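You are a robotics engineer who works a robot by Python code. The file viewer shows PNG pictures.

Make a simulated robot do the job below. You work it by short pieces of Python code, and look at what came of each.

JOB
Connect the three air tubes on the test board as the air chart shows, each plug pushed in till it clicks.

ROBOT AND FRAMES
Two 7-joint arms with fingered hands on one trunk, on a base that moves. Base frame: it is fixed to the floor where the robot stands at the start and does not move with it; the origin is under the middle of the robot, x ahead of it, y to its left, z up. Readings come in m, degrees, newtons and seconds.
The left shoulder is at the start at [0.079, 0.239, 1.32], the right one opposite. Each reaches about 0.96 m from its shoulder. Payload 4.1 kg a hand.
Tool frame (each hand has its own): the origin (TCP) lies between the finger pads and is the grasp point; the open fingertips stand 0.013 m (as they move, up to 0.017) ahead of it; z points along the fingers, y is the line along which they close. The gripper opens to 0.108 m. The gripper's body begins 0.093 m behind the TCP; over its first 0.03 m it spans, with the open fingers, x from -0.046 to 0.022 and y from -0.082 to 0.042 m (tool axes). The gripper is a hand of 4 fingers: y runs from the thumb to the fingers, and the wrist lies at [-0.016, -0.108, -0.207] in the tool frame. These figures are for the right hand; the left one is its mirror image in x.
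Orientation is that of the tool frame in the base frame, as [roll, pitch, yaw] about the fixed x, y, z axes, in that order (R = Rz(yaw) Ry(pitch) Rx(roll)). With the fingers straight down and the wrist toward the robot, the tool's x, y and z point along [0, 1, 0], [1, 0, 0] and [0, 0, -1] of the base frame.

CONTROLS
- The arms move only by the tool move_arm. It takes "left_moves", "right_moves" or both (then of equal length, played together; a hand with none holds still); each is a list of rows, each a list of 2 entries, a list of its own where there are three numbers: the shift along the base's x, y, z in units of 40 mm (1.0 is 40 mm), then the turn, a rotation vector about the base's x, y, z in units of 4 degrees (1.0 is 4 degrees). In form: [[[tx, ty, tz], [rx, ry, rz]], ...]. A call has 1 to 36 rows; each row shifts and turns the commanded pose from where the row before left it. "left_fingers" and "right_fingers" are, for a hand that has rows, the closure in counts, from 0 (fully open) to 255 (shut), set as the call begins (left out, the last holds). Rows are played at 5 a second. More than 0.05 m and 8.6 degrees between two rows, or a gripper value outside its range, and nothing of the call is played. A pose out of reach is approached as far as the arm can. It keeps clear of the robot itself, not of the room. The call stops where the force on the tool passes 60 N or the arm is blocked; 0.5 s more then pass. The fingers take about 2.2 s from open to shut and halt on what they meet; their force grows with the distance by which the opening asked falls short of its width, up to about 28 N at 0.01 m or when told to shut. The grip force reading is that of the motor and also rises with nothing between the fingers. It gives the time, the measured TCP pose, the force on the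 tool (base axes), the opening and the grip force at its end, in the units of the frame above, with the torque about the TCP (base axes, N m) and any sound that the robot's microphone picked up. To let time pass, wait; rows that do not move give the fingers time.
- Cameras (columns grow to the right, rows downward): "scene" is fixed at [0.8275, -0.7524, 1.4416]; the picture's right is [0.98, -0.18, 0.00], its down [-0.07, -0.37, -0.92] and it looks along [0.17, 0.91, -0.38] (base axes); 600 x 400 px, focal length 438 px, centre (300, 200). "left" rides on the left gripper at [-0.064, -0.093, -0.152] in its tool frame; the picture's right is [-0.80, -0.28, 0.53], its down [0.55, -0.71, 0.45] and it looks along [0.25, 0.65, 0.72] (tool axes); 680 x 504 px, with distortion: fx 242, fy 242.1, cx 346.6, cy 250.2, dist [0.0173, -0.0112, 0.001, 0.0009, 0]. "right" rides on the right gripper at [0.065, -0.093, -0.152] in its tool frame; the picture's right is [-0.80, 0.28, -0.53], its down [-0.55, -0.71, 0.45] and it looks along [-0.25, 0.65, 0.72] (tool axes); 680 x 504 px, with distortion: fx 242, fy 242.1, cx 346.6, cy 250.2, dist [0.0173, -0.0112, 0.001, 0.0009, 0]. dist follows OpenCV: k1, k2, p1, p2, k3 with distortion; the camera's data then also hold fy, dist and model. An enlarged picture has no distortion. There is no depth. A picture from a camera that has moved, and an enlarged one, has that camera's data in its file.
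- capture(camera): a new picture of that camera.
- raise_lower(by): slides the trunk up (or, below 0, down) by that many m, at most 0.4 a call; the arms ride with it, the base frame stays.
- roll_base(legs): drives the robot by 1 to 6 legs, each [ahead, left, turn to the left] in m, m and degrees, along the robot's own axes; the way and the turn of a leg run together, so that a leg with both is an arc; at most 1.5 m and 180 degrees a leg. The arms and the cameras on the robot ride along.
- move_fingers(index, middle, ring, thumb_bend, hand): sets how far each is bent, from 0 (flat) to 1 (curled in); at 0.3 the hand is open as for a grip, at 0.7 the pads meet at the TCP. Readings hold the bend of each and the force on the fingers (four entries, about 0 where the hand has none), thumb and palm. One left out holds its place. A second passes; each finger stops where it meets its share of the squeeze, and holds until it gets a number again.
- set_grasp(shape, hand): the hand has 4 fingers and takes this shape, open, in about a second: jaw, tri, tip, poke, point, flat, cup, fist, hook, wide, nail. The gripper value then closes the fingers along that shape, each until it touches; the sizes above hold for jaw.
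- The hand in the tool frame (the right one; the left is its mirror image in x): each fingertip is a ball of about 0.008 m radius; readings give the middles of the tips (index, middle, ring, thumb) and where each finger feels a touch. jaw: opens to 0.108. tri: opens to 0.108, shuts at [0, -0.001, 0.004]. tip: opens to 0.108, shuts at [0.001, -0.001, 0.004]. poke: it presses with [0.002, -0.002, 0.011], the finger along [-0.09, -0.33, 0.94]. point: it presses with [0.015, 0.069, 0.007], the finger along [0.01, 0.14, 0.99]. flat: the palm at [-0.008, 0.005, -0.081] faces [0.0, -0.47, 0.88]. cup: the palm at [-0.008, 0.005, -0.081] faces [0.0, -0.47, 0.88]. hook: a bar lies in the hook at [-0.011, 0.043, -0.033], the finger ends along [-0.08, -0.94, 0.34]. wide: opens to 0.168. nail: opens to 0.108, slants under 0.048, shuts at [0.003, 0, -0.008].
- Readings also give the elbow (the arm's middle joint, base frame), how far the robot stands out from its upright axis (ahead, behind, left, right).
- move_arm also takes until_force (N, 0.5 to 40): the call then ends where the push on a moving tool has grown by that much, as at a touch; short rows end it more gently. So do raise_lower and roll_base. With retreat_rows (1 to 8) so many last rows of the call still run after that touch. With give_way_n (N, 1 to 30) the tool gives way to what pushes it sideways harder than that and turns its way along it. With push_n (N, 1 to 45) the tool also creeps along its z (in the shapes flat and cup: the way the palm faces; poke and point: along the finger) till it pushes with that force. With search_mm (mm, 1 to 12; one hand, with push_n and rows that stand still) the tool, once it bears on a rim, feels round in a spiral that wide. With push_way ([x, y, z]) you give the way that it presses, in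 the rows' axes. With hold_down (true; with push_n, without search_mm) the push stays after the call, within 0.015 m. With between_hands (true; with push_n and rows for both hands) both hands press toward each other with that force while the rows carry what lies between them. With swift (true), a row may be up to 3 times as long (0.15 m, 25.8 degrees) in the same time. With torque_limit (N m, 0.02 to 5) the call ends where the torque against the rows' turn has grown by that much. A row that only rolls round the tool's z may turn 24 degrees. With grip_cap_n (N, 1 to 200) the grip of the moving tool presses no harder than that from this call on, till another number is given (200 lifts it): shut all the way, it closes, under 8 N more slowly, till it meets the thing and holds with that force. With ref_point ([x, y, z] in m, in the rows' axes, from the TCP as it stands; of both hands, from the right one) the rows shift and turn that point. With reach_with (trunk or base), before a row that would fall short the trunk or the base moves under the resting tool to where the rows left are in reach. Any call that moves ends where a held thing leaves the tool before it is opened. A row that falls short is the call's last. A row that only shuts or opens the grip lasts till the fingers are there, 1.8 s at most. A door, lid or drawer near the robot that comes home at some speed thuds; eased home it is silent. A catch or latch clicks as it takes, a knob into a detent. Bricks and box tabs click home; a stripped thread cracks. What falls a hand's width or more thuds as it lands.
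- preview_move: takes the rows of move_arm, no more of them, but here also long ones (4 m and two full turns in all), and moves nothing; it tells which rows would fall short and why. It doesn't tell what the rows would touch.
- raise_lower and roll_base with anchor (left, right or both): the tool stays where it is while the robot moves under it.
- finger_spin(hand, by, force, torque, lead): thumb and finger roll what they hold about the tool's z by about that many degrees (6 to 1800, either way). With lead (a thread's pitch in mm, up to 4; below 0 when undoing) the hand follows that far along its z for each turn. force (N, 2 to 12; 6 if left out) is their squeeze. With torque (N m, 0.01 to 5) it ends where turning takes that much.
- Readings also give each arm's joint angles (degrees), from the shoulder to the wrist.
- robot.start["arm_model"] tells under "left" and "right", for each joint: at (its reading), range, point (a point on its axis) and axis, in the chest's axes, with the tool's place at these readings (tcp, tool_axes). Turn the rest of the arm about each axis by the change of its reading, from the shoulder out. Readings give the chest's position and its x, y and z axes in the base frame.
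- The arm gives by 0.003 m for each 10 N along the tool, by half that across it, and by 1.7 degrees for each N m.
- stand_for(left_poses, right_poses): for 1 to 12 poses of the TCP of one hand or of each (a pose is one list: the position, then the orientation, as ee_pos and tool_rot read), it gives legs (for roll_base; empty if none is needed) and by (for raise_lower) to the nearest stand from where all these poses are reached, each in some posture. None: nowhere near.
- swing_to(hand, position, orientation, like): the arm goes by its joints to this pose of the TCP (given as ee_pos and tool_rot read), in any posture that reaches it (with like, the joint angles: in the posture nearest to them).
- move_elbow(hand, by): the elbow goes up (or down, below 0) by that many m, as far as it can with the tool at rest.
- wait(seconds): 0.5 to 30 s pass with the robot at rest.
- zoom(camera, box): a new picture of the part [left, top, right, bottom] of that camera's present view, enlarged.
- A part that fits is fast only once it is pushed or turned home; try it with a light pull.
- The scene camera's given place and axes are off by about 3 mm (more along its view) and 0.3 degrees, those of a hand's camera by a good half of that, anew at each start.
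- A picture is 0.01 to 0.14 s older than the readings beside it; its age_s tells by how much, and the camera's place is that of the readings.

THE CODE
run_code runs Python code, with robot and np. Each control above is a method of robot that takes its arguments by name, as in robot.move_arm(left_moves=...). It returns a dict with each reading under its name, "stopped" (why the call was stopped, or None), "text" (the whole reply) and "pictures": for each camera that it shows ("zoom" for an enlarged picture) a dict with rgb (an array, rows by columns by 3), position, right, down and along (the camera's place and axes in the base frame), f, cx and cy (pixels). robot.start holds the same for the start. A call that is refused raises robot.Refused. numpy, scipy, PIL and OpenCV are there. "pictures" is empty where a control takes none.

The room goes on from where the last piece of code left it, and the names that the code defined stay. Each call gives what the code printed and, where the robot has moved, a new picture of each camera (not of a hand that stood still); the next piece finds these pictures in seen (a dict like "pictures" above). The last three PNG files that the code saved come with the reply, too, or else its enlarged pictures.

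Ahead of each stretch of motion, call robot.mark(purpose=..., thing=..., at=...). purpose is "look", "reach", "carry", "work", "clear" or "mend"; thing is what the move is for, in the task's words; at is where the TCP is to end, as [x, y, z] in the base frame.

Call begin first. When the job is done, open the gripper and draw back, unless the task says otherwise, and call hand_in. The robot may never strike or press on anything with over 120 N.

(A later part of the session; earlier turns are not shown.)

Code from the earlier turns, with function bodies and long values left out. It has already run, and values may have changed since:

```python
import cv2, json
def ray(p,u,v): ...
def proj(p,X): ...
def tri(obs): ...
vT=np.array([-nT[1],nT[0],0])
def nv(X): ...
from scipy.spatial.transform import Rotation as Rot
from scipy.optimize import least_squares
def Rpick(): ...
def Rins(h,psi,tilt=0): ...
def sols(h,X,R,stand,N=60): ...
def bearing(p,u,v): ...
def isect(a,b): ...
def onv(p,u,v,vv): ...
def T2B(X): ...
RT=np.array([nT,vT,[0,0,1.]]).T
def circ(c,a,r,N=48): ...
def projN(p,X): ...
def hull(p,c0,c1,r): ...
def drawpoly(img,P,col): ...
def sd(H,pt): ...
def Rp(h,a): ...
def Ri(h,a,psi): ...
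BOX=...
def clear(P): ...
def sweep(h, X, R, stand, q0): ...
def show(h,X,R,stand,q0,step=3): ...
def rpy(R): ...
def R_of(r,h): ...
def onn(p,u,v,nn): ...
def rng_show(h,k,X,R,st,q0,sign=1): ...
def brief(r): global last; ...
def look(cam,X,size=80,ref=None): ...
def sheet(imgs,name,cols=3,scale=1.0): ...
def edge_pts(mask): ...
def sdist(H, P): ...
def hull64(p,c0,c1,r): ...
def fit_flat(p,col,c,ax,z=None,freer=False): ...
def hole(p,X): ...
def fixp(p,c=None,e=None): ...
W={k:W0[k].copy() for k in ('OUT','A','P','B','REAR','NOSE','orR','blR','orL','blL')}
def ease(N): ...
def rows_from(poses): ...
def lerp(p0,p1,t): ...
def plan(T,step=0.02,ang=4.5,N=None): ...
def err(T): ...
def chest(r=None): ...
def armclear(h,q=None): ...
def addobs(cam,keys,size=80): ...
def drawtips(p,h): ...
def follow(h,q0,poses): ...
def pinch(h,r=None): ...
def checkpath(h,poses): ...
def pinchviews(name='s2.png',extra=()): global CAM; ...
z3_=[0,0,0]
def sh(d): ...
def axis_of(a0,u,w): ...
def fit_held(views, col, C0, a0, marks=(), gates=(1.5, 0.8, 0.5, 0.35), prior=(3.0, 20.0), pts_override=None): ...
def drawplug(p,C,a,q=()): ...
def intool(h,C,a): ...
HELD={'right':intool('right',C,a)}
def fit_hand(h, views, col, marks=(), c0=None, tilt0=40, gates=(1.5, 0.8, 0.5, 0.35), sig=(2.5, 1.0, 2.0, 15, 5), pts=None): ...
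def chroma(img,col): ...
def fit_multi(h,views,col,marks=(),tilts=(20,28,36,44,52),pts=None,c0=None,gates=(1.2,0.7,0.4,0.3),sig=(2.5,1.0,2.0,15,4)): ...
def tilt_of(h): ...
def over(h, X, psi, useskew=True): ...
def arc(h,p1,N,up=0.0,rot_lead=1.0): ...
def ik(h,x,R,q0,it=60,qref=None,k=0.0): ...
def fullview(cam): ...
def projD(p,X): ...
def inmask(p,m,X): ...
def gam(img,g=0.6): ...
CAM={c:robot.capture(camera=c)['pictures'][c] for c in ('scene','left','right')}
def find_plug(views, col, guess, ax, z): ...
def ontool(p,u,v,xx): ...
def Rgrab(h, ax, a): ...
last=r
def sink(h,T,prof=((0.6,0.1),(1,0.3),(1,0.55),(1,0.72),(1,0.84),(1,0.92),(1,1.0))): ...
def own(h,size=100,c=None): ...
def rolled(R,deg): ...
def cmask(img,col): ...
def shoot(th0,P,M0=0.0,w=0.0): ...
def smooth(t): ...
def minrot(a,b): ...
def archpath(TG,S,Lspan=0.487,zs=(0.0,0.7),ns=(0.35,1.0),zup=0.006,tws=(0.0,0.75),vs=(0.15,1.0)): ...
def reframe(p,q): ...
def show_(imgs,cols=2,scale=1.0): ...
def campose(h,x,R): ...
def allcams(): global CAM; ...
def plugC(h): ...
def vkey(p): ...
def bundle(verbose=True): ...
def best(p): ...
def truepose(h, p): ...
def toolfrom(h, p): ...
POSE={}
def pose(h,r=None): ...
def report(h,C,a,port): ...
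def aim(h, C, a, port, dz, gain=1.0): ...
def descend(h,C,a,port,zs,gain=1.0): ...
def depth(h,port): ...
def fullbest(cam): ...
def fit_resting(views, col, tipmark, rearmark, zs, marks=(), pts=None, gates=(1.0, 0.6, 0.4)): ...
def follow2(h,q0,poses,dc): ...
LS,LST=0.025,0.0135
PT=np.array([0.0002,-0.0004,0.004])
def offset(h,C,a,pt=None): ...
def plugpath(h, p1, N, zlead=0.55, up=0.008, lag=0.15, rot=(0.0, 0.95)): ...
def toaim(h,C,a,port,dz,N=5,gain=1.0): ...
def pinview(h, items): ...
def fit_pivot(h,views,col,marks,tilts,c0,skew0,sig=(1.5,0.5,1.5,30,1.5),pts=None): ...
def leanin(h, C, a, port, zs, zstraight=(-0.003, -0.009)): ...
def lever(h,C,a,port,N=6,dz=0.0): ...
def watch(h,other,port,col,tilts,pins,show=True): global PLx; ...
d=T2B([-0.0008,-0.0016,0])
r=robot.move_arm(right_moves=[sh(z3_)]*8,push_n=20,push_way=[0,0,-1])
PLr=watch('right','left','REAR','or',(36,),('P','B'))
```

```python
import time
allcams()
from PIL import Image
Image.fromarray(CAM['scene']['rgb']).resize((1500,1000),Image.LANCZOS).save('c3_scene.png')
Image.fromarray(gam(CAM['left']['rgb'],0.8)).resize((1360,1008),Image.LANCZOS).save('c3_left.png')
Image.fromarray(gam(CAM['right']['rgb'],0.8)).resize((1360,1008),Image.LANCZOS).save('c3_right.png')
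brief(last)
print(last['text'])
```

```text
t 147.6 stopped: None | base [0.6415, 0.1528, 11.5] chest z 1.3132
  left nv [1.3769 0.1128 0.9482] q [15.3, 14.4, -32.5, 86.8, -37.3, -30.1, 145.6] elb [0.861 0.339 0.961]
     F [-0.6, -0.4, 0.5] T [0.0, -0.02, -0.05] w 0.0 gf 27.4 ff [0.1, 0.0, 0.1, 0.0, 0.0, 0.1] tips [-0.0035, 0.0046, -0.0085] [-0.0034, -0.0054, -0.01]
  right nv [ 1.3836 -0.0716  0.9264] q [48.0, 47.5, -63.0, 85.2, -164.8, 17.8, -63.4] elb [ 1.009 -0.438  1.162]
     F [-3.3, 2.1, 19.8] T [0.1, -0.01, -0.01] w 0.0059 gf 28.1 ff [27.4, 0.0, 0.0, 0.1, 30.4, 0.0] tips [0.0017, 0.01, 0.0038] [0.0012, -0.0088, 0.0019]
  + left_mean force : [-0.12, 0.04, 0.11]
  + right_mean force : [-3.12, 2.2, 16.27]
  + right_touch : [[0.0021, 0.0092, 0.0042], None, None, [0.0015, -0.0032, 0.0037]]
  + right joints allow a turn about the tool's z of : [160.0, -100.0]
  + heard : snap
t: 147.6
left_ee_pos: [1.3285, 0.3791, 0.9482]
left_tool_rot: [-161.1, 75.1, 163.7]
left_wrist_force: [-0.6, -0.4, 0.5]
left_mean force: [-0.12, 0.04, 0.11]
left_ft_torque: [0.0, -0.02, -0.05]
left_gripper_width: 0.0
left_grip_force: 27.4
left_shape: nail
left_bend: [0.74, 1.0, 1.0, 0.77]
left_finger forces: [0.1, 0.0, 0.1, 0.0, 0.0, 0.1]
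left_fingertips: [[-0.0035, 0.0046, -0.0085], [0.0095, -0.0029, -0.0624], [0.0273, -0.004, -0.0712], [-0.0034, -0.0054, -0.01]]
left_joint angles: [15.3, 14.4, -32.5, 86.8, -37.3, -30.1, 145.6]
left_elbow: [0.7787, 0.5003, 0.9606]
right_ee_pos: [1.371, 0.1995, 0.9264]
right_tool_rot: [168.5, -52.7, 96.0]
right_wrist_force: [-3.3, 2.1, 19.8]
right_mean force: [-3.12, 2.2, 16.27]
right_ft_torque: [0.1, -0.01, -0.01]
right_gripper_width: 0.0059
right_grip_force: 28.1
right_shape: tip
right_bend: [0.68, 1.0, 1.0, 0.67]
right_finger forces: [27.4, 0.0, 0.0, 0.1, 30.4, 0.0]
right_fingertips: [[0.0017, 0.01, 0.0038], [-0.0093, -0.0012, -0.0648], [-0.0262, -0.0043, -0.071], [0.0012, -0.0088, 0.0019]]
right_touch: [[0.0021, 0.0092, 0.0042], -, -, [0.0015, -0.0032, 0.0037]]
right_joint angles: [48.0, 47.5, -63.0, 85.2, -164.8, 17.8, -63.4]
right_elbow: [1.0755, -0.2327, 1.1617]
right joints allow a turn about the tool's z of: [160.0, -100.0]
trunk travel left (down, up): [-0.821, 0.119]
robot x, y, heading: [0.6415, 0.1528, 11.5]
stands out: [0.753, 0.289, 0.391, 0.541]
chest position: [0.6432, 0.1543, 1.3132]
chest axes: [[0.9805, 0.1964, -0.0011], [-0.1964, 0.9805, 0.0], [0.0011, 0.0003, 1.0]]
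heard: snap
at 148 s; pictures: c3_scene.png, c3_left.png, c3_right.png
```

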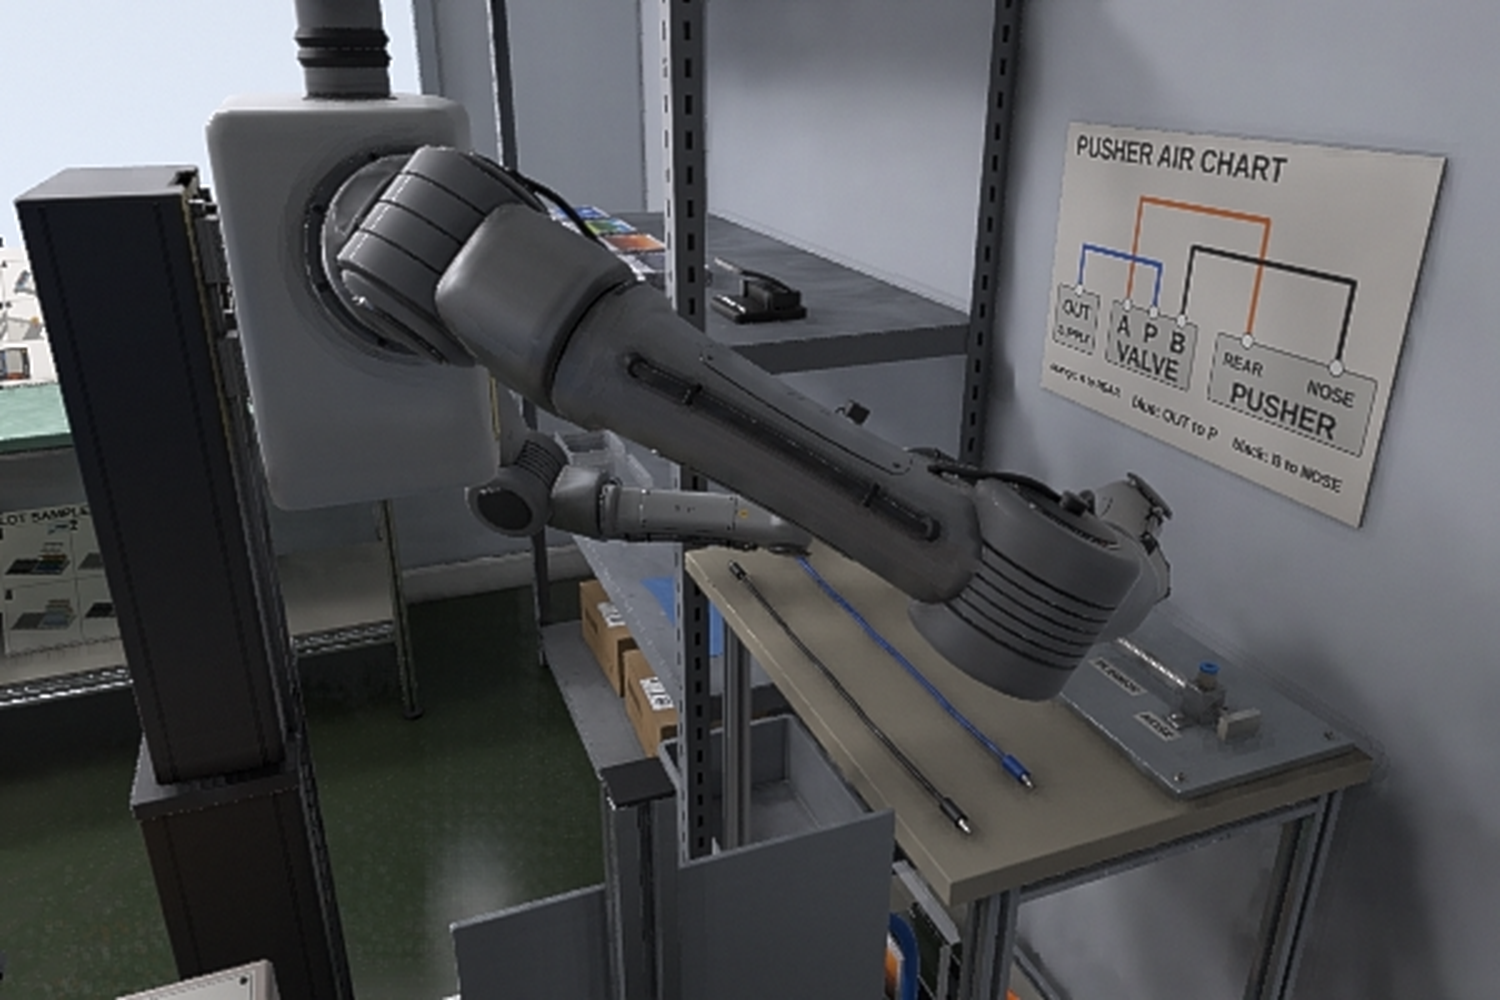

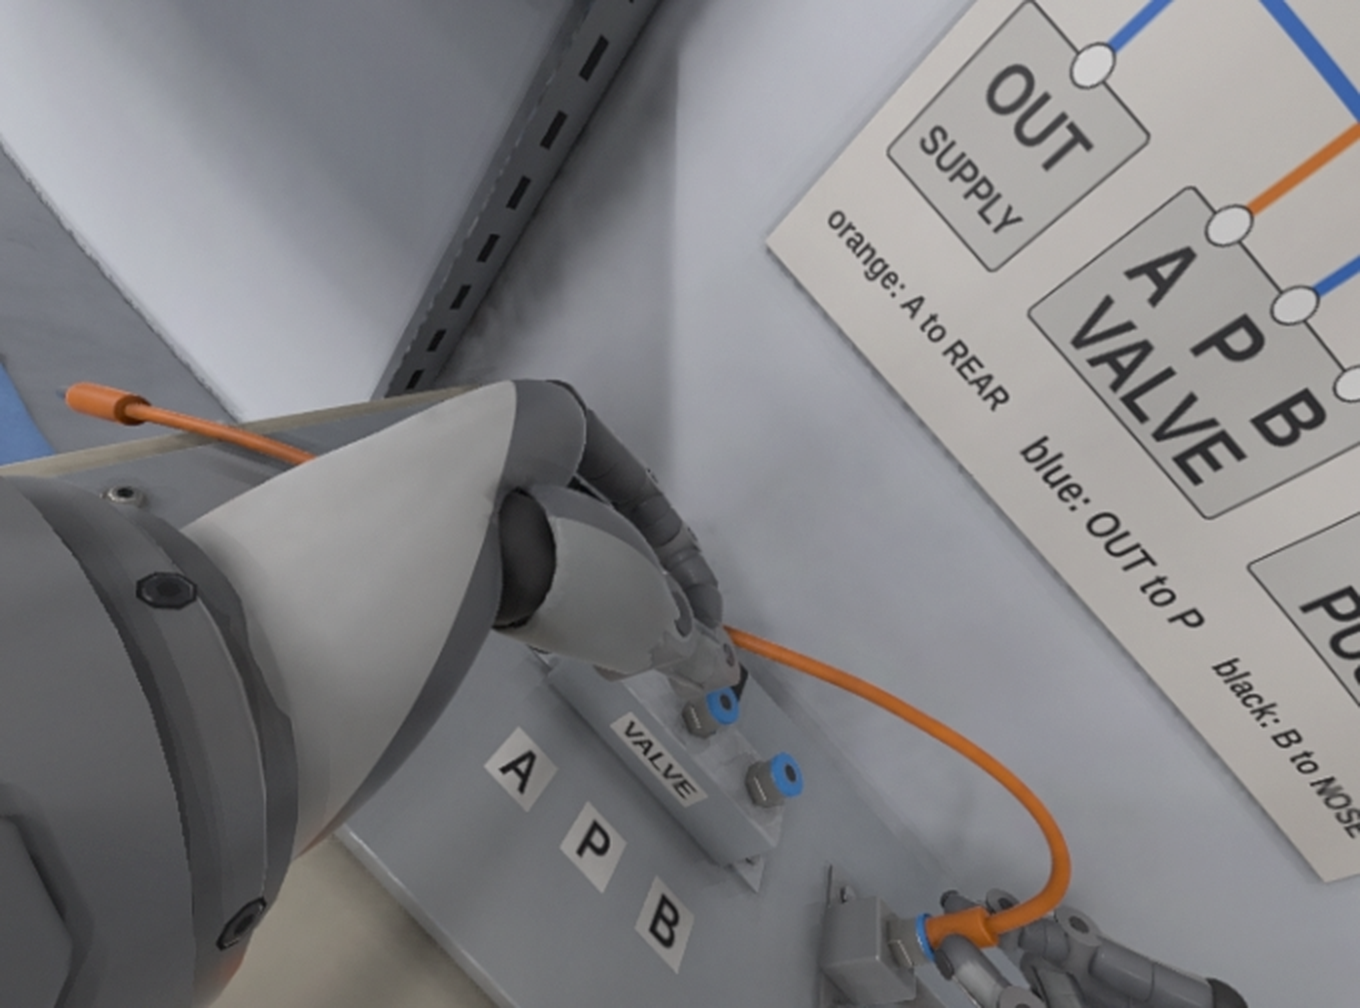

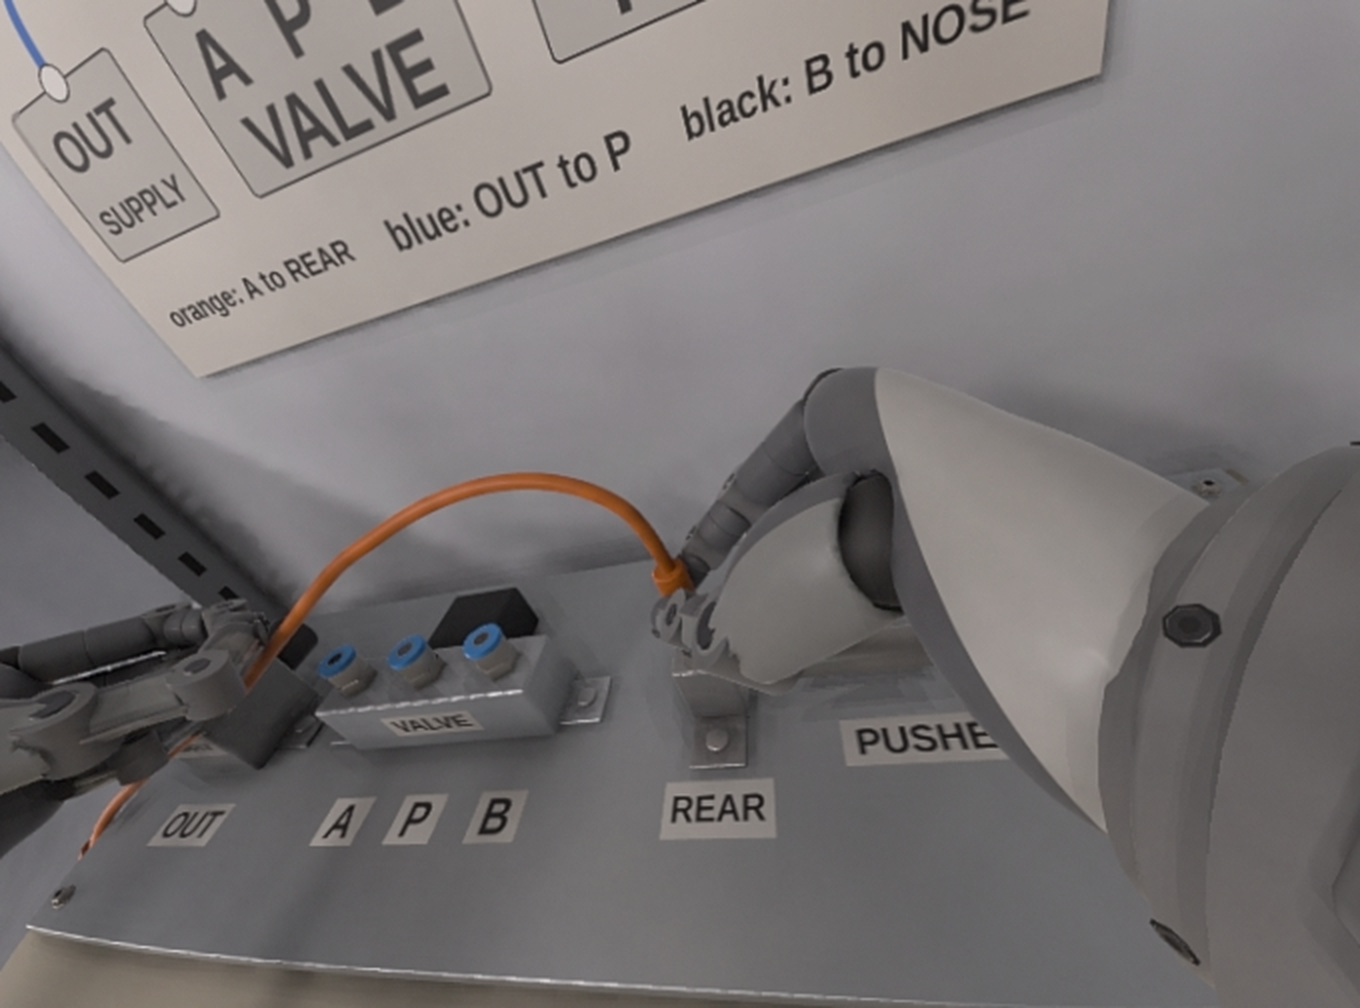

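```python
brief(robot.wait(seconds=0.5))
```

```text
t 148.1 stopped: None | base [0.6415, 0.1528, 11.5] chest z 1.3132
  left nv [1.3769 0.1128 0.9483] q [15.3, 14.4, -32.5, 86.8, -37.3, -30.1, 145.6] elb [0.861 0.339 0.961]
     F [0.1, -1.1, -0.7] T [-0.03, 0.02, 0.01] w 0.0 gf 27.9 ff [0.1, 0.0, 0.0, 0.0, 0.0, 0.0] tips [-0.0035, 0.0046, -0.0085] [-0.0034, -0.0054, -0.01]
  right nv [ 1.3836 -0.0717  0.9264] q [48.0, 47.5, -63.0, 85.2, -164.8, 17.8, -63.4] elb [ 1.009 -0.438  1.162]
     F [-4.0, 1.4, 20.7] T [0.17, 0.0, -0.01] w 0.0059 gf 28.3 ff [27.5, 0.0, 0.0, 0.1, 30.3, 0.1] tips [0.0017, 0.01, 0.0038] [0.0012, -0.0088, 0.0019]
  + left_mean force : [0.17, 0.12, 0.38]
  + right_mean force : [-2.82, 1.25, 19.7]
  + right_touch : [[0.0021, 0.0092, 0.0044], None, None, [0.0015, -0.0039, 0.0034]]
at 148 s; pictures: scene
```

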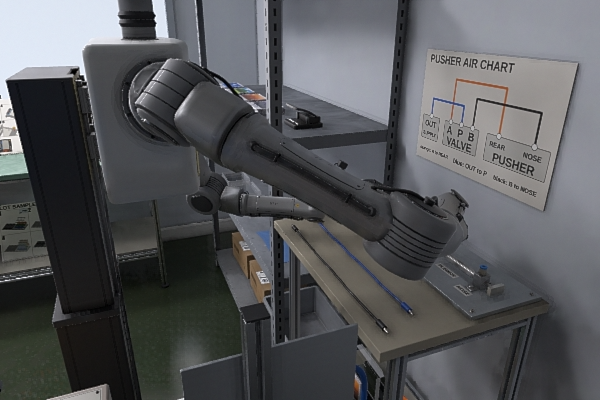

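```python
x0=np.array(last['right_ee_pos'])
robot.mark(purpose='work',thing='orange plug in REAR: light pull check',at=[float(v) for v in x0+[0,0,0.002]])
r=robot.move_arm(right_moves=[sh([0,0,0.0015])]*3+[sh([0,0,0])]*2);brief(r)
print(np.array(r['right_ee_pos'])-x0)
```

```text
t 149.6 stopped: None | base [0.6415, 0.1528, 11.5] chest z 1.3132
  left nv [1.3766 0.1136 0.9488] q [15.3, 14.5, -32.5, 87.1, -37.2, -30.3, 145.6] elb [0.861 0.339 0.961]
     F [-0.3, -0.5, -0.2] T [-0.04, 0.03, -0.01] w 0.0 gf 28.2 ff [0.0, 0.1, 0.0, 0.0, 0.0, 0.0] tips [-0.0035, 0.0046, -0.0085] [-0.0034, -0.0054, -0.01]
  right nv [ 1.3837 -0.0719  0.9269] q [47.1, 47.3, -61.5, 85.1, -162.0, 18.1, -67.4] elb [ 1.01  -0.438  1.155]
     F [-2.3, 2.8, 11.0] T [0.09, 0.07, -0.01] w 0.0059 gf 27.5 ff [26.3, 0.0, 0.0, 0.0, 29.2, 0.1] tips [0.0025, 0.0093, 0.0038] [0.0012, -0.0088, 0.0019]
  + left_mean force : [-0.28, 0.11, -0.01]
  + right_mean force : [-3.01, 2.31, 11.41]
  + right_touch : [[0.0024, 0.0091, 0.0033], None, None, [0.0012, -0.0039, 0.0018]]
  + right joints allow a turn about the tool's z of : [160.0, -110.0]
[ 0.0002 -0.0001  0.0005]
at 150 s; pictures: scene
```

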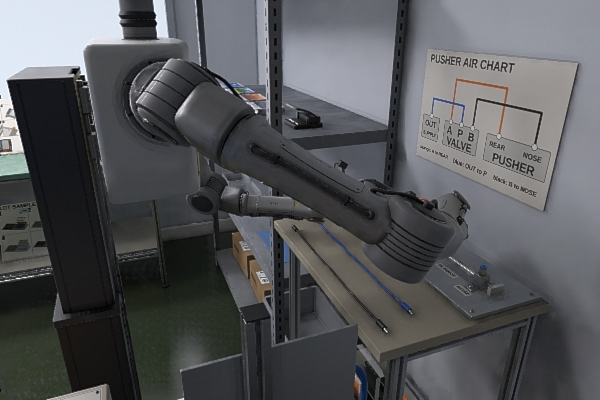

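```python
r=robot.move_arm(right_moves=[sh([0,0,0.0019])]*5+[sh([0,0,0])]*2);brief(r)
print(np.array(r['right_ee_pos'])-x0)
allcams()
ql=look('left',W['REAR']+[0,0,0.012],110)
show_([gam(ql['rgb'],0.8)],1)
```

```text
t 151.5 stopped: None | base [0.6416, 0.1528, 11.5] chest z 1.3135
  left nv [1.3796 0.1126 0.9477] q [15.2, 14.5, -32.6, 87.4, -37.1, -30.5, 145.5] elb [0.861 0.34  0.959]
     F [0.3, -0.5, 0.4] T [-0.01, -0.02, -0.02] w 0.0 gf 27.9 ff [0.0, 0.0, 0.1, 0.1, 0.1, 0.0] tips [-0.0035, 0.0046, -0.0085] [-0.0034, -0.0054, -0.01]
  right nv [ 1.3844 -0.0725  0.9295] q [43.7, 46.4, -56.1, 84.4, -153.3, 18.5, -80.2] elb [ 0.996 -0.44   1.141]
     F [-2.1, 4.4, -6.6] T [0.03, 0.07, 0.07] w 0.0058 gf 27.9 ff [23.4, 0.0, 0.0, 0.0, 25.0, 0.0] tips [0.0025, 0.0093, 0.0038] [0.0004, -0.0102, 0.0018]
  + left_mean force : [-0.29, 0.02, -0.08]
  + right_mean force : [-2.0, 4.61, -5.63]
  + right_touch : [[0.0014, 0.0074, 0.0044], None, None, [0.0008, -0.0047, 0.0027]]
  + right joints allow a turn about the tool's z of : [170.0, -110.0]
[ 0.001  -0.0006  0.0031]
at 151 s; pictures: scene, p027.png
```

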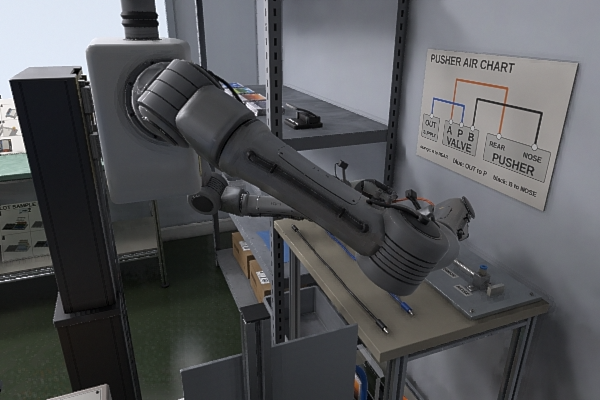

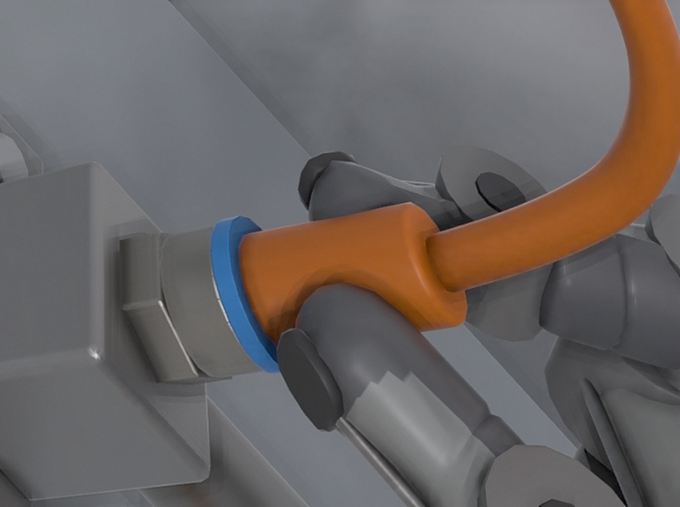

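```python
X0=T2B([1.32,0.335,0.85])
for c in ('scene','left','right'): print(c,proj(CAM[c],X0))
def box(cam,u,v,size):
    Wd,Hd=(600,400) if cam=='scene' else (680,504)
    w=size;hh=size*Hd/Wd;l=min(max(u-w/2,0),Wd-w);t=min(max(v-hh/2,0),Hd-hh)
    z=dict(robot.zoom(camera=cam,box=[int(round(l)),int(round(t)),int(round(l+w)),int(round(t+hh))])['pictures']['zoom']);z['cam']=cam
    if cam!='scene': z['tool']=(np.array(last[cam+'_ee_pos']),R_of(last,cam))
    return z
pl=box('left',75,205,130);pr=box('right',55,410,110);pr2=box('right',110,350,220);ps=look('scene',X0,100)
show_([gam(p['rgb'],0.75) for p in (pl,pr,pr2,ps)],2)
```

```text
scene [344.184  205.2901]
left [ 30.3188 183.0338]
right [ 16.54   430.6587]
at 151 s; pictures: p028.png
```

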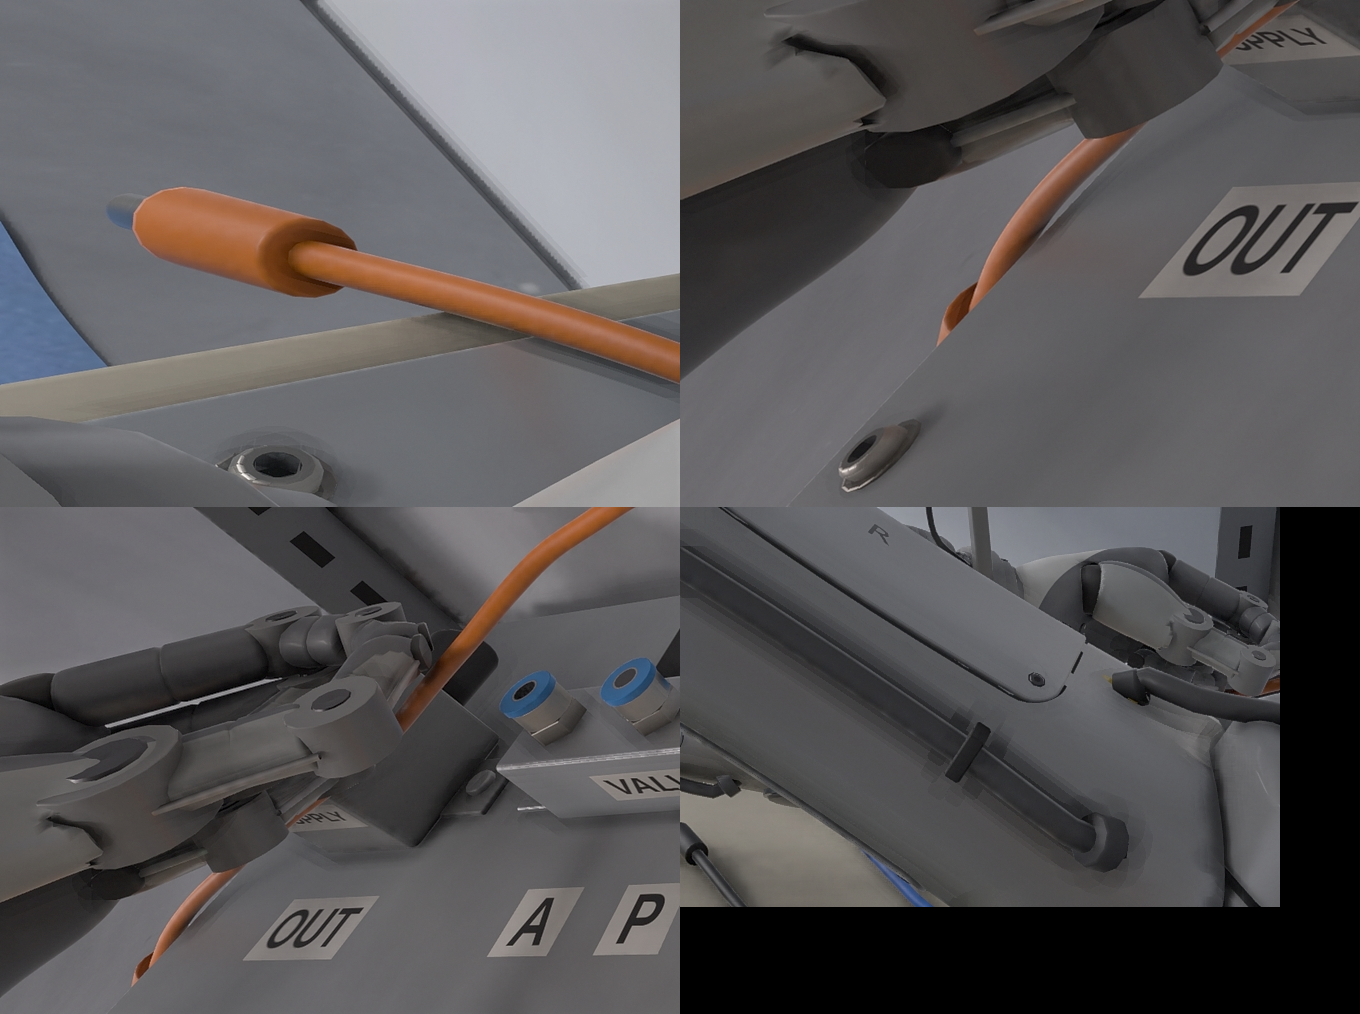

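```python
pinview('left',[(k,look('left',W[k],70)) for k in ('P','B')])
pinview('right',[(k,look('right',W[k],70)) for k in ('A','P','B')])
bl,br=best(pl),best(pr)
Xr,e=tri([(bl,305,260),(br,292,312)]);print('rear',nv(Xr),e)
a0=T2B([-0.3,0.8,-0.5]);a0/=np.linalg.norm(a0)
C,a,ims=fit_held([bl,br],'or',Xr+a0*LS/2,a0,marks=[(bl,-LS/2,305,260,3),(br,-LS/2,292,312,5),(bl,LS/2+LST,120,210,5)],prior=(10,60))
print(nv(C),nv(a),'pitch',np.degrees(np.arcsin(-a[2])))
show_(ims,2)
CL,aL=C,a
print(BOX)
```

```text
left pinned by ['P', 'B'] [-0.47 -0.77 -0.43 -0.04  0.07 -0.08]
right pinned by ['A', 'P', 'B'] [-0.28  0.35  0.57  0.12  0.    0.04]
rear [1.3313 0.32   0.8413] [0.1, 0.1]
[1.3322 0.3334 0.8305] [-0.1051  0.816  -0.5684] pitch 34.63682651004564
{'rpost': ([1.06, 0.335, 0], [1.105, 0.38, 2]), 'shelf': ([1.06, 0.335, 1.058], [1.5, 1.2, 1.1]), 'post': ([0.75, -0.505, 0], [0.8, -0.455, 1.12]), 'panel': ([0.66, -0.48, 0], [0.93, -0.455, 1.05]), 'console': ([0.1, -0.6, 0], [0.575, -0.236, 0.93]), 'table': ([1.056, -0.335, 0.8], [1.5, 0.31, 0.848]), 'wall': ([1.51, -2, 0], [2, 2, 2]), 'regul': ([0.73, -0.46, 0.8], [0.97, -0.385, 1.02])}
at 151 s; pictures: p029.png
```

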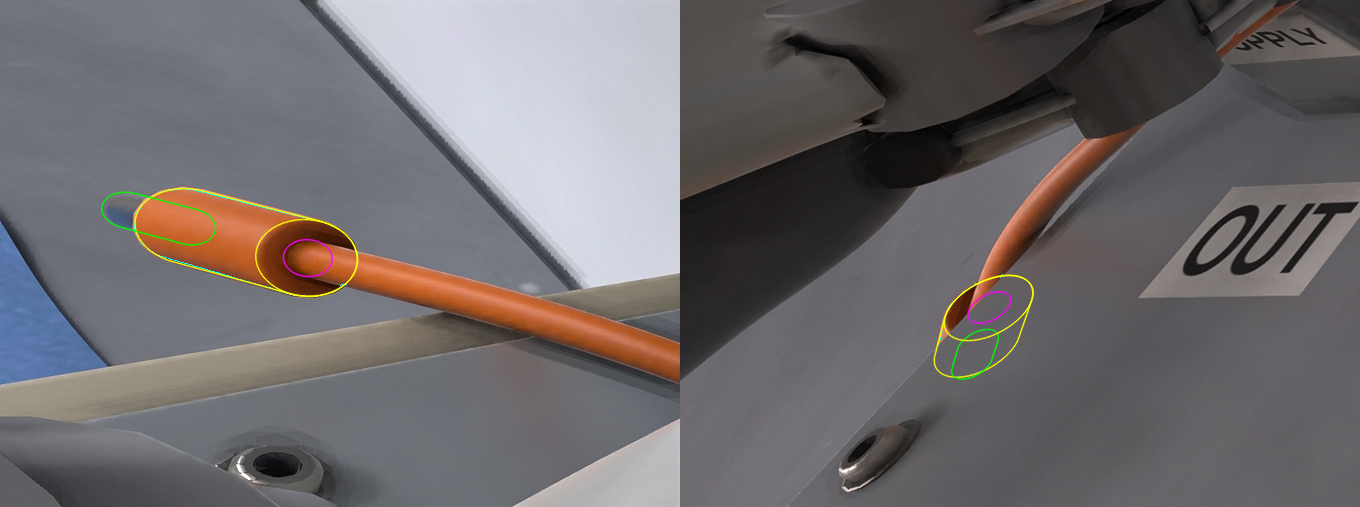

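```python
ps=fixp(dict(CAM['scene'],cam='scene'))
o,d=ray(ps,286,276);t=(0.335-o@vT)/(d@vT);print('lower shelf corner',nv(o+t*d))
print(nv(np.array(robot.start['pictures']['scene']['position'])))
HB=dict(BOX);HB.update({'board':([1.285,-0.322,0.84],[1.487,0.286,0.8595]),'supply':([1.364,0.194,0.85],[1.411,0.238,0.908]),'OUT':([1.378,0.207,0.85],[1.396,0.224,0.929]),
 'valve':([1.368,0.005,0.85],[1.405,0.135,0.894]),'ports':([1.378,0.02,0.85],[1.395,0.12,0.9145]),'rear':([1.368,-0.088,0.85],[1.404,-0.052,0.9125]),'nose':([1.368,-0.258,0.85],[1.404,-0.222,0.9125]),'head':([1.364,-0.288,0.85],[1.41,-0.277,0.888]),'rpost2':([1.455,0.335,0],[1.5,0.38,2])})
def handpts(h,openw=0.03):
    s=1 if h=='right' else -1;S=[]
    def cap(a,b,r,n=6):
        for t in np.linspace(0,1,n): S.append(np.r_[(np.array(a)+t*(np.array(b)-np.array(a)))*[s,1,1],r])
    w=openw/2+0.008
    cap([0.002,w,0.004],[0.008,w+0.022,-0.022],0.0095);cap([0.008,w+0.022,-0.022],[0.012,0.04,-0.075],0.012)
    cap([0.001,-w,0.003],[0.0,-w-0.025,-0.03],0.0105);cap([0,-w-0.025,-0.03],[0,-0.055,-0.09],0.016)
    for x in (-0.012,-0.036): cap([x,0.03,-0.08],[x,0.022,-0.04],0.013,3);cap([x,0.022,-0.04],[x,-0.003,-0.06],0.011,3)
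    for x in (0.005,-0.031): cap([x,0.025,-0.085],[x,-0.05,-0.125],0.02,5)
    cap([-0.014,-0.04,-0.115],[-0.016,-0.108,-0.207],0.045,6)
    cap([0.065,-0.093,-0.152],[0.065,-0.105,-0.17],0.025,2)
    return np.array(S)
def handclear(h,x,R,openw=0.03,skip=()):
    S=handpts(h,openw);P=(x+S[:,:3]@R.T)@RT;out=[]
    for k,(lo,hi) in HB.items():
        if k in skip: continue
        d=np.linalg.norm(np.maximum(np.maximum(np.array(lo)-P,P-np.array(hi)),0),axis=1)-S[:,3];i=int(np.argmin(d));out.append((round(float(d[i]),3),k,i))
    return sorted(out)
def grabpose(h,C,a,tilt,roll=0,back=0.002):
    R=Rgrab(h,a,tilt);s=1 if h=='right' else -1
    R=Rot.from_rotvec(np.array(a)*np.radians(roll)*s).as_matrix()@R
    return C-a*back-R@PT*1.0,R
import io,contextlib
for tilt in (35,45,55,65):
    for roll in (-10,0,10,20,30,40):
        x,R=grabpose('left',CL,aL,tilt,roll)
        wr=nv(x+R@[0.016,-0.108,-0.207])
        ps_=arc('left',(x,R),12,up=0.06)
        with contextlib.redirect_stdout(io.StringIO()) as f:
            qs=follow('left',last['left_joint angles'],ps_)
        print(tilt,roll,'wrist',np.round(wr,3),handclear('left',x,R)[:2],'arm',armclear('left',qs[-1]),np.round(qs[-1]),'SHORT' if f.getvalue() else '')
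```

```text
lower shelf corner [1.1064 0.335  0.6141]
[ 0.6649 -0.8993  1.4416]
35 -10 wrist [1.256 0.346 1.056] [(-0.043, 'shelf', 51), (0.003, 'table', 6)] arm (-0.06, 'shelf') [ 53.  57. -86.  92.  38. -46.  74.] 
35 0 wrist [1.224 0.332 1.043] [(-0.03, 'shelf', 51), (0.006, 'table', 14)] arm (-0.055, 'shelf') [ 44.  56. -77.  95.  21. -51.  84.] 
35 10 wrist [1.196 0.316 1.025] [(-0.007, 'shelf', 51), (-0.002, 'table', 18)] arm (-0.055, 'shelf') [ 37.  53. -70.  96.   6. -57.  92.] 
35 20 wrist [1.172 0.298 1.003] [(-0.011, 'table', 18), (0.013, 'board', 18)] arm (-0.055, 'rpost') [ 30.  48. -64.  95.  -8. -62.  98.] 
35 30 wrist [1.154 0.278 0.978] [(-0.016, 'table', 18), (0.007, 'board', 18)] arm (-0.055, 'rpost') [ 25.  43. -59.  92. -21. -65. 103.] 
35 40 wrist [1.141 0.258 0.951] [(-0.016, 'table', 18), (0.002, 'board', 19)] arm (-0.04, 'rpost') [ 21.  37. -55.  87. -34. -68. 109.] 
45 -10 wrist [1.257 0.309 1.055] [(-0.019, 'shelf', 51), (-0.001, 'table', 6)] arm (-0.055, 'shelf') [ 53.  53. -84.  93.  34. -57.  72.] 
45 0 wrist [1.229 0.296 1.042] [(-0.003, 'shelf', 51), (0.003, 'table', 15)] arm (-0.055, 'shelf') [ 46.  52. -78.  95.  20. -63.  80.] 
45 10 wrist [1.204 0.28  1.025] [(-0.005, 'table', 18), (0.012, 'board', 19)] arm (-0.055, 'shelf') [ 39.  49. -72.  95.   7. -68.  87.] 
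45 20 wrist [1.184 0.263 1.004] [(-0.014, 'table', 18), (0.005, 'board', 19)] arm (-0.055, 'rpost') [ 34.  45. -67.  93.  -6. -73.  93.] 
45 30 wrist [1.169 0.245 0.98 ] [(-0.016, 'table', 18), (-0.0, 'board', 19)] arm (-0.052, 'rpost') [ 29.  40. -63.  90. -18. -76.  98.] 
45 40 wrist [1.159 0.226 0.954] [(-0.016, 'table', 18), (-0.006, 'board', 19)] arm (-0.038, 'rpost') [ 25.  35. -59.  85. -30. -79. 103.] 
55 -10 wrist [1.257 0.272 1.049] [(-0.005, 'table', 6), (0.011, 'board', 8)] arm (-0.055, 'shelf') [ 54.  49. -85.  91.  30. -67.  69.] 
55 0 wrist [1.233 0.26  1.035] [(-0.001, 'table', 15), (0.012, 'board', 19)] arm (-0.055, 'shelf') [ 47.  48. -79.  93.  18. -72.  76.] 
55 10 wrist [1.213 0.245 1.018] [(-0.008, 'table', 18), (0.004, 'board', 19)] arm (-0.055, 'rpost') [ 42.  45. -74.  92.   6. -78.  83.] 
55 20 wrist [1.197 0.23  0.998] [(-0.015, 'table', 18), (-0.003, 'board', 19)] arm (-0.055, 'rpost') [ 37.  41. -70.  90.  -5. -82.  88.] 
55 30 wrist [1.186 0.213 0.976] [(-0.016, 'table', 18), (-0.008, 'board', 19)] arm (-0.052, 'rpost') [ 33.  36. -66.  86. -16. -86.  93.] 
55 40 wrist [1.18  0.195 0.952] [(-0.016, 'table', 18), (-0.014, 'board', 19)] arm (-0.035, 'rpost') [ 30.  31. -62.  81. -26. -89.  98.] 
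65 -10 wrist [1.256 0.238 1.036] [(-0.009, 'table', 6), (0.002, 'board', 9)] arm (-0.055, 'shelf') [ 54.  45. -86.  89.  26. -75.  66.] 
65 0 wrist [1.238 0.226 1.022] [(-0.004, 'table', 15), (0.004, 'board', 19)] arm (-0.055, 'rpost') [ 49.  43. -82.  89.  16. -81.  73.] 
65 10 wrist [1.223 0.212 1.005] [(-0.01, 'table', 18), (-0.004, 'board', 19)] arm (-0.055, 'rpost') [ 44.  40. -78.  88.   6. -86.  79.] 
65 20 wrist [1.212 0.198 0.986] [(-0.016, 'table', 18), (-0.01, 'board', 19)] arm (-0.055, 'rpost') [ 40.  37. -74.  85.  -4. -90.  84.] 
65 30 wrist [1.205 0.183 0.966] [(-0.016, 'table', 18), (-0.015, 'board', 19)] arm (-0.053, 'rpost') [ 37.  32. -70.  80. -13. -94.  89.] 
65 40 wrist [1.203 0.168 0.945] [(-0.016, 'board', 19), (-0.016, 'table', 18)] arm (-0.03, 'rpost') [ 34.  28. -66.  74. -23. -96.  95.]
at 151 s; pictures: none, as the robot has not moved
```

```python
from scipy.interpolate import CubicSpline
from scipy.spatial import cKDTree
def tube_edges(p,col):
    return edge_pts(cmask(p['rgb'],col))
def fit_tube(views,col,ctrl,free=None,gates=(6,3,1.5,0.8),sig=0.01,pts=None,smooth_w=0.3):
    # ctrl: control points (table frame); fits the silhouette of a 6 mm tube in corrected, undistorted views
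    c0=np.array(ctrl,float);s0=np.r_[0,np.cumsum(np.linalg.norm(np.diff(c0,axis=0),axis=1))];ss=np.linspace(0,s0[-1],int(s0[-1]/0.0015))
    tg=CubicSpline(s0,c0)(s0,1);tg/=np.linalg.norm(tg,axis=1)[:,None]
    e1=np.cross(tg,[1,0.01,0.02]);e1/=np.linalg.norm(e1,axis=1)[:,None];e2=np.cross(tg,e1)
    Ps=[tube_edges(p,col)[::2] for p in views] if pts is None else pts
    def curve(x):
        x=x.reshape(-1,2)/1000;return CubicSpline(s0,c0+x[:,:1]*e1+x[:,1:]*e2,bc_type='natural')(ss)@RT.T
    def dist(p,X,P):
        d=X-p['position'];z=d@p['along'];ok=z>0.02;X=X[ok];d=d[ok];z=z[ok]
        D=np.c_[(P[:,0]-p['cx'])/p['f'],(P[:,1]-p['cy'])/p['f'],np.ones(len(P))]@np.array([p['right'],p['down'],p['along']]);D/=np.linalg.norm(D,axis=1)[:,None]
        i=cKDTree(d/np.linalg.norm(d,axis=1)[:,None]).query(D)[1];end=(i==0)|(i==len(X)-1);i=np.clip(i,1,len(X)-2)
        t=X[i+1]-X[i-1];nn=np.cross(D,t);nn/=np.linalg.norm(nn,axis=1)[:,None]
        return (np.abs(np.sum(nn*d[i],axis=1))-0.003)*1000,end,p['f']/z[i]/1000
    x=np.zeros(2*len(c0))
    for g in gates:
        X=curve(x);Q=[]
        for p,P in zip(views,Ps):
            if len(P)==0: Q.append(P);continue
            d,end,px=dist(p,X,P);Q.append(P[(np.abs(d)<g)&~end])
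        def res(x):
            X=curve(x);o=[]
            for p,q in zip(views,Q):
                if len(q): d,_,px=dist(p,X,q);o.append(d/np.maximum(0.15,0.5/px)/np.sqrt(8*px))
            return np.concatenate(o+[x/1000/sig,smooth_w*np.diff(x.reshape(-1,2),2,axis=0).ravel()/3])
        x=least_squares(res,x,loss='soft_l1',max_nfev=10,diff_step=None,x_scale=1.0).x
    X=curve(x);ims=[]
    for p,q in zip(views,Q):
        img=gam(p['rgb'],0.8).copy()
        for pt in q: img[min(int(pt[1]),img.shape[0]-1),min(int(pt[0]),img.shape[1]-1)]=(0,255,255)
        ok=(X-p['position'])@p['along']>0.02
        cv2.polylines(img,[np.round((projN(p,X[ok])-0.5)*16).astype(np.int32)],False,(255,255,0),1,cv2.LINE_AA,4);ims.append(img)
    return X,ims
vl=best(box('left',450,390,240));vr=best(box('right',235,300,260))
ctrl=[[1.386,-0.07,0.94],[1.39,-0.055,0.968],[1.395,-0.01,0.985],[1.395,0.05,0.97],[1.39,0.11,0.94],[1.38,0.17,0.918],[1.37,0.21,0.908],[1.35,0.25,0.887],[1.338,0.286,0.863],[1.333,0.322,0.839]]
XT,ims=fit_tube([vl,vr,bl,br,best(pr2)],'or',ctrl,gates=(20,10,5,2,1),sig=0.02)
for X in XT[::14]: print(np.round(nv(X),4))
print('length',np.linalg.norm(np.diff(XT,axis=0),axis=1).sum())
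show_(ims,3,0.95)
```

```text
[ 1.3858 -0.0711  0.9402]
[ 1.3863 -0.0655  0.9642]
[ 1.3869 -0.0518  0.9805]
[ 1.3875 -0.0294  0.9869]
[ 1.3871 -0.005   0.9869]
[1.3852 0.0169 0.9833]
[1.3827 0.0366 0.9774]
[1.3808 0.0553 0.9697]
[1.3794 0.0738 0.961 ]
[1.377  0.092  0.9513]
[1.3717 0.1101 0.9408]
[1.3629 0.128  0.9298]
[1.3524 0.1455 0.9203]
[1.343  0.1627 0.9144]
[1.337  0.1797 0.9124]
[1.3362 0.1979 0.9089]
[1.3408 0.2183 0.8993]
[1.3461 0.2393 0.8866]
[1.3468 0.2593 0.8754]
[1.343  0.278  0.8661]
[1.3377 0.296  0.8565]
[1.3325 0.3138 0.8459]
length 0.4689176556926533
at 151 s; pictures: p030.png
```

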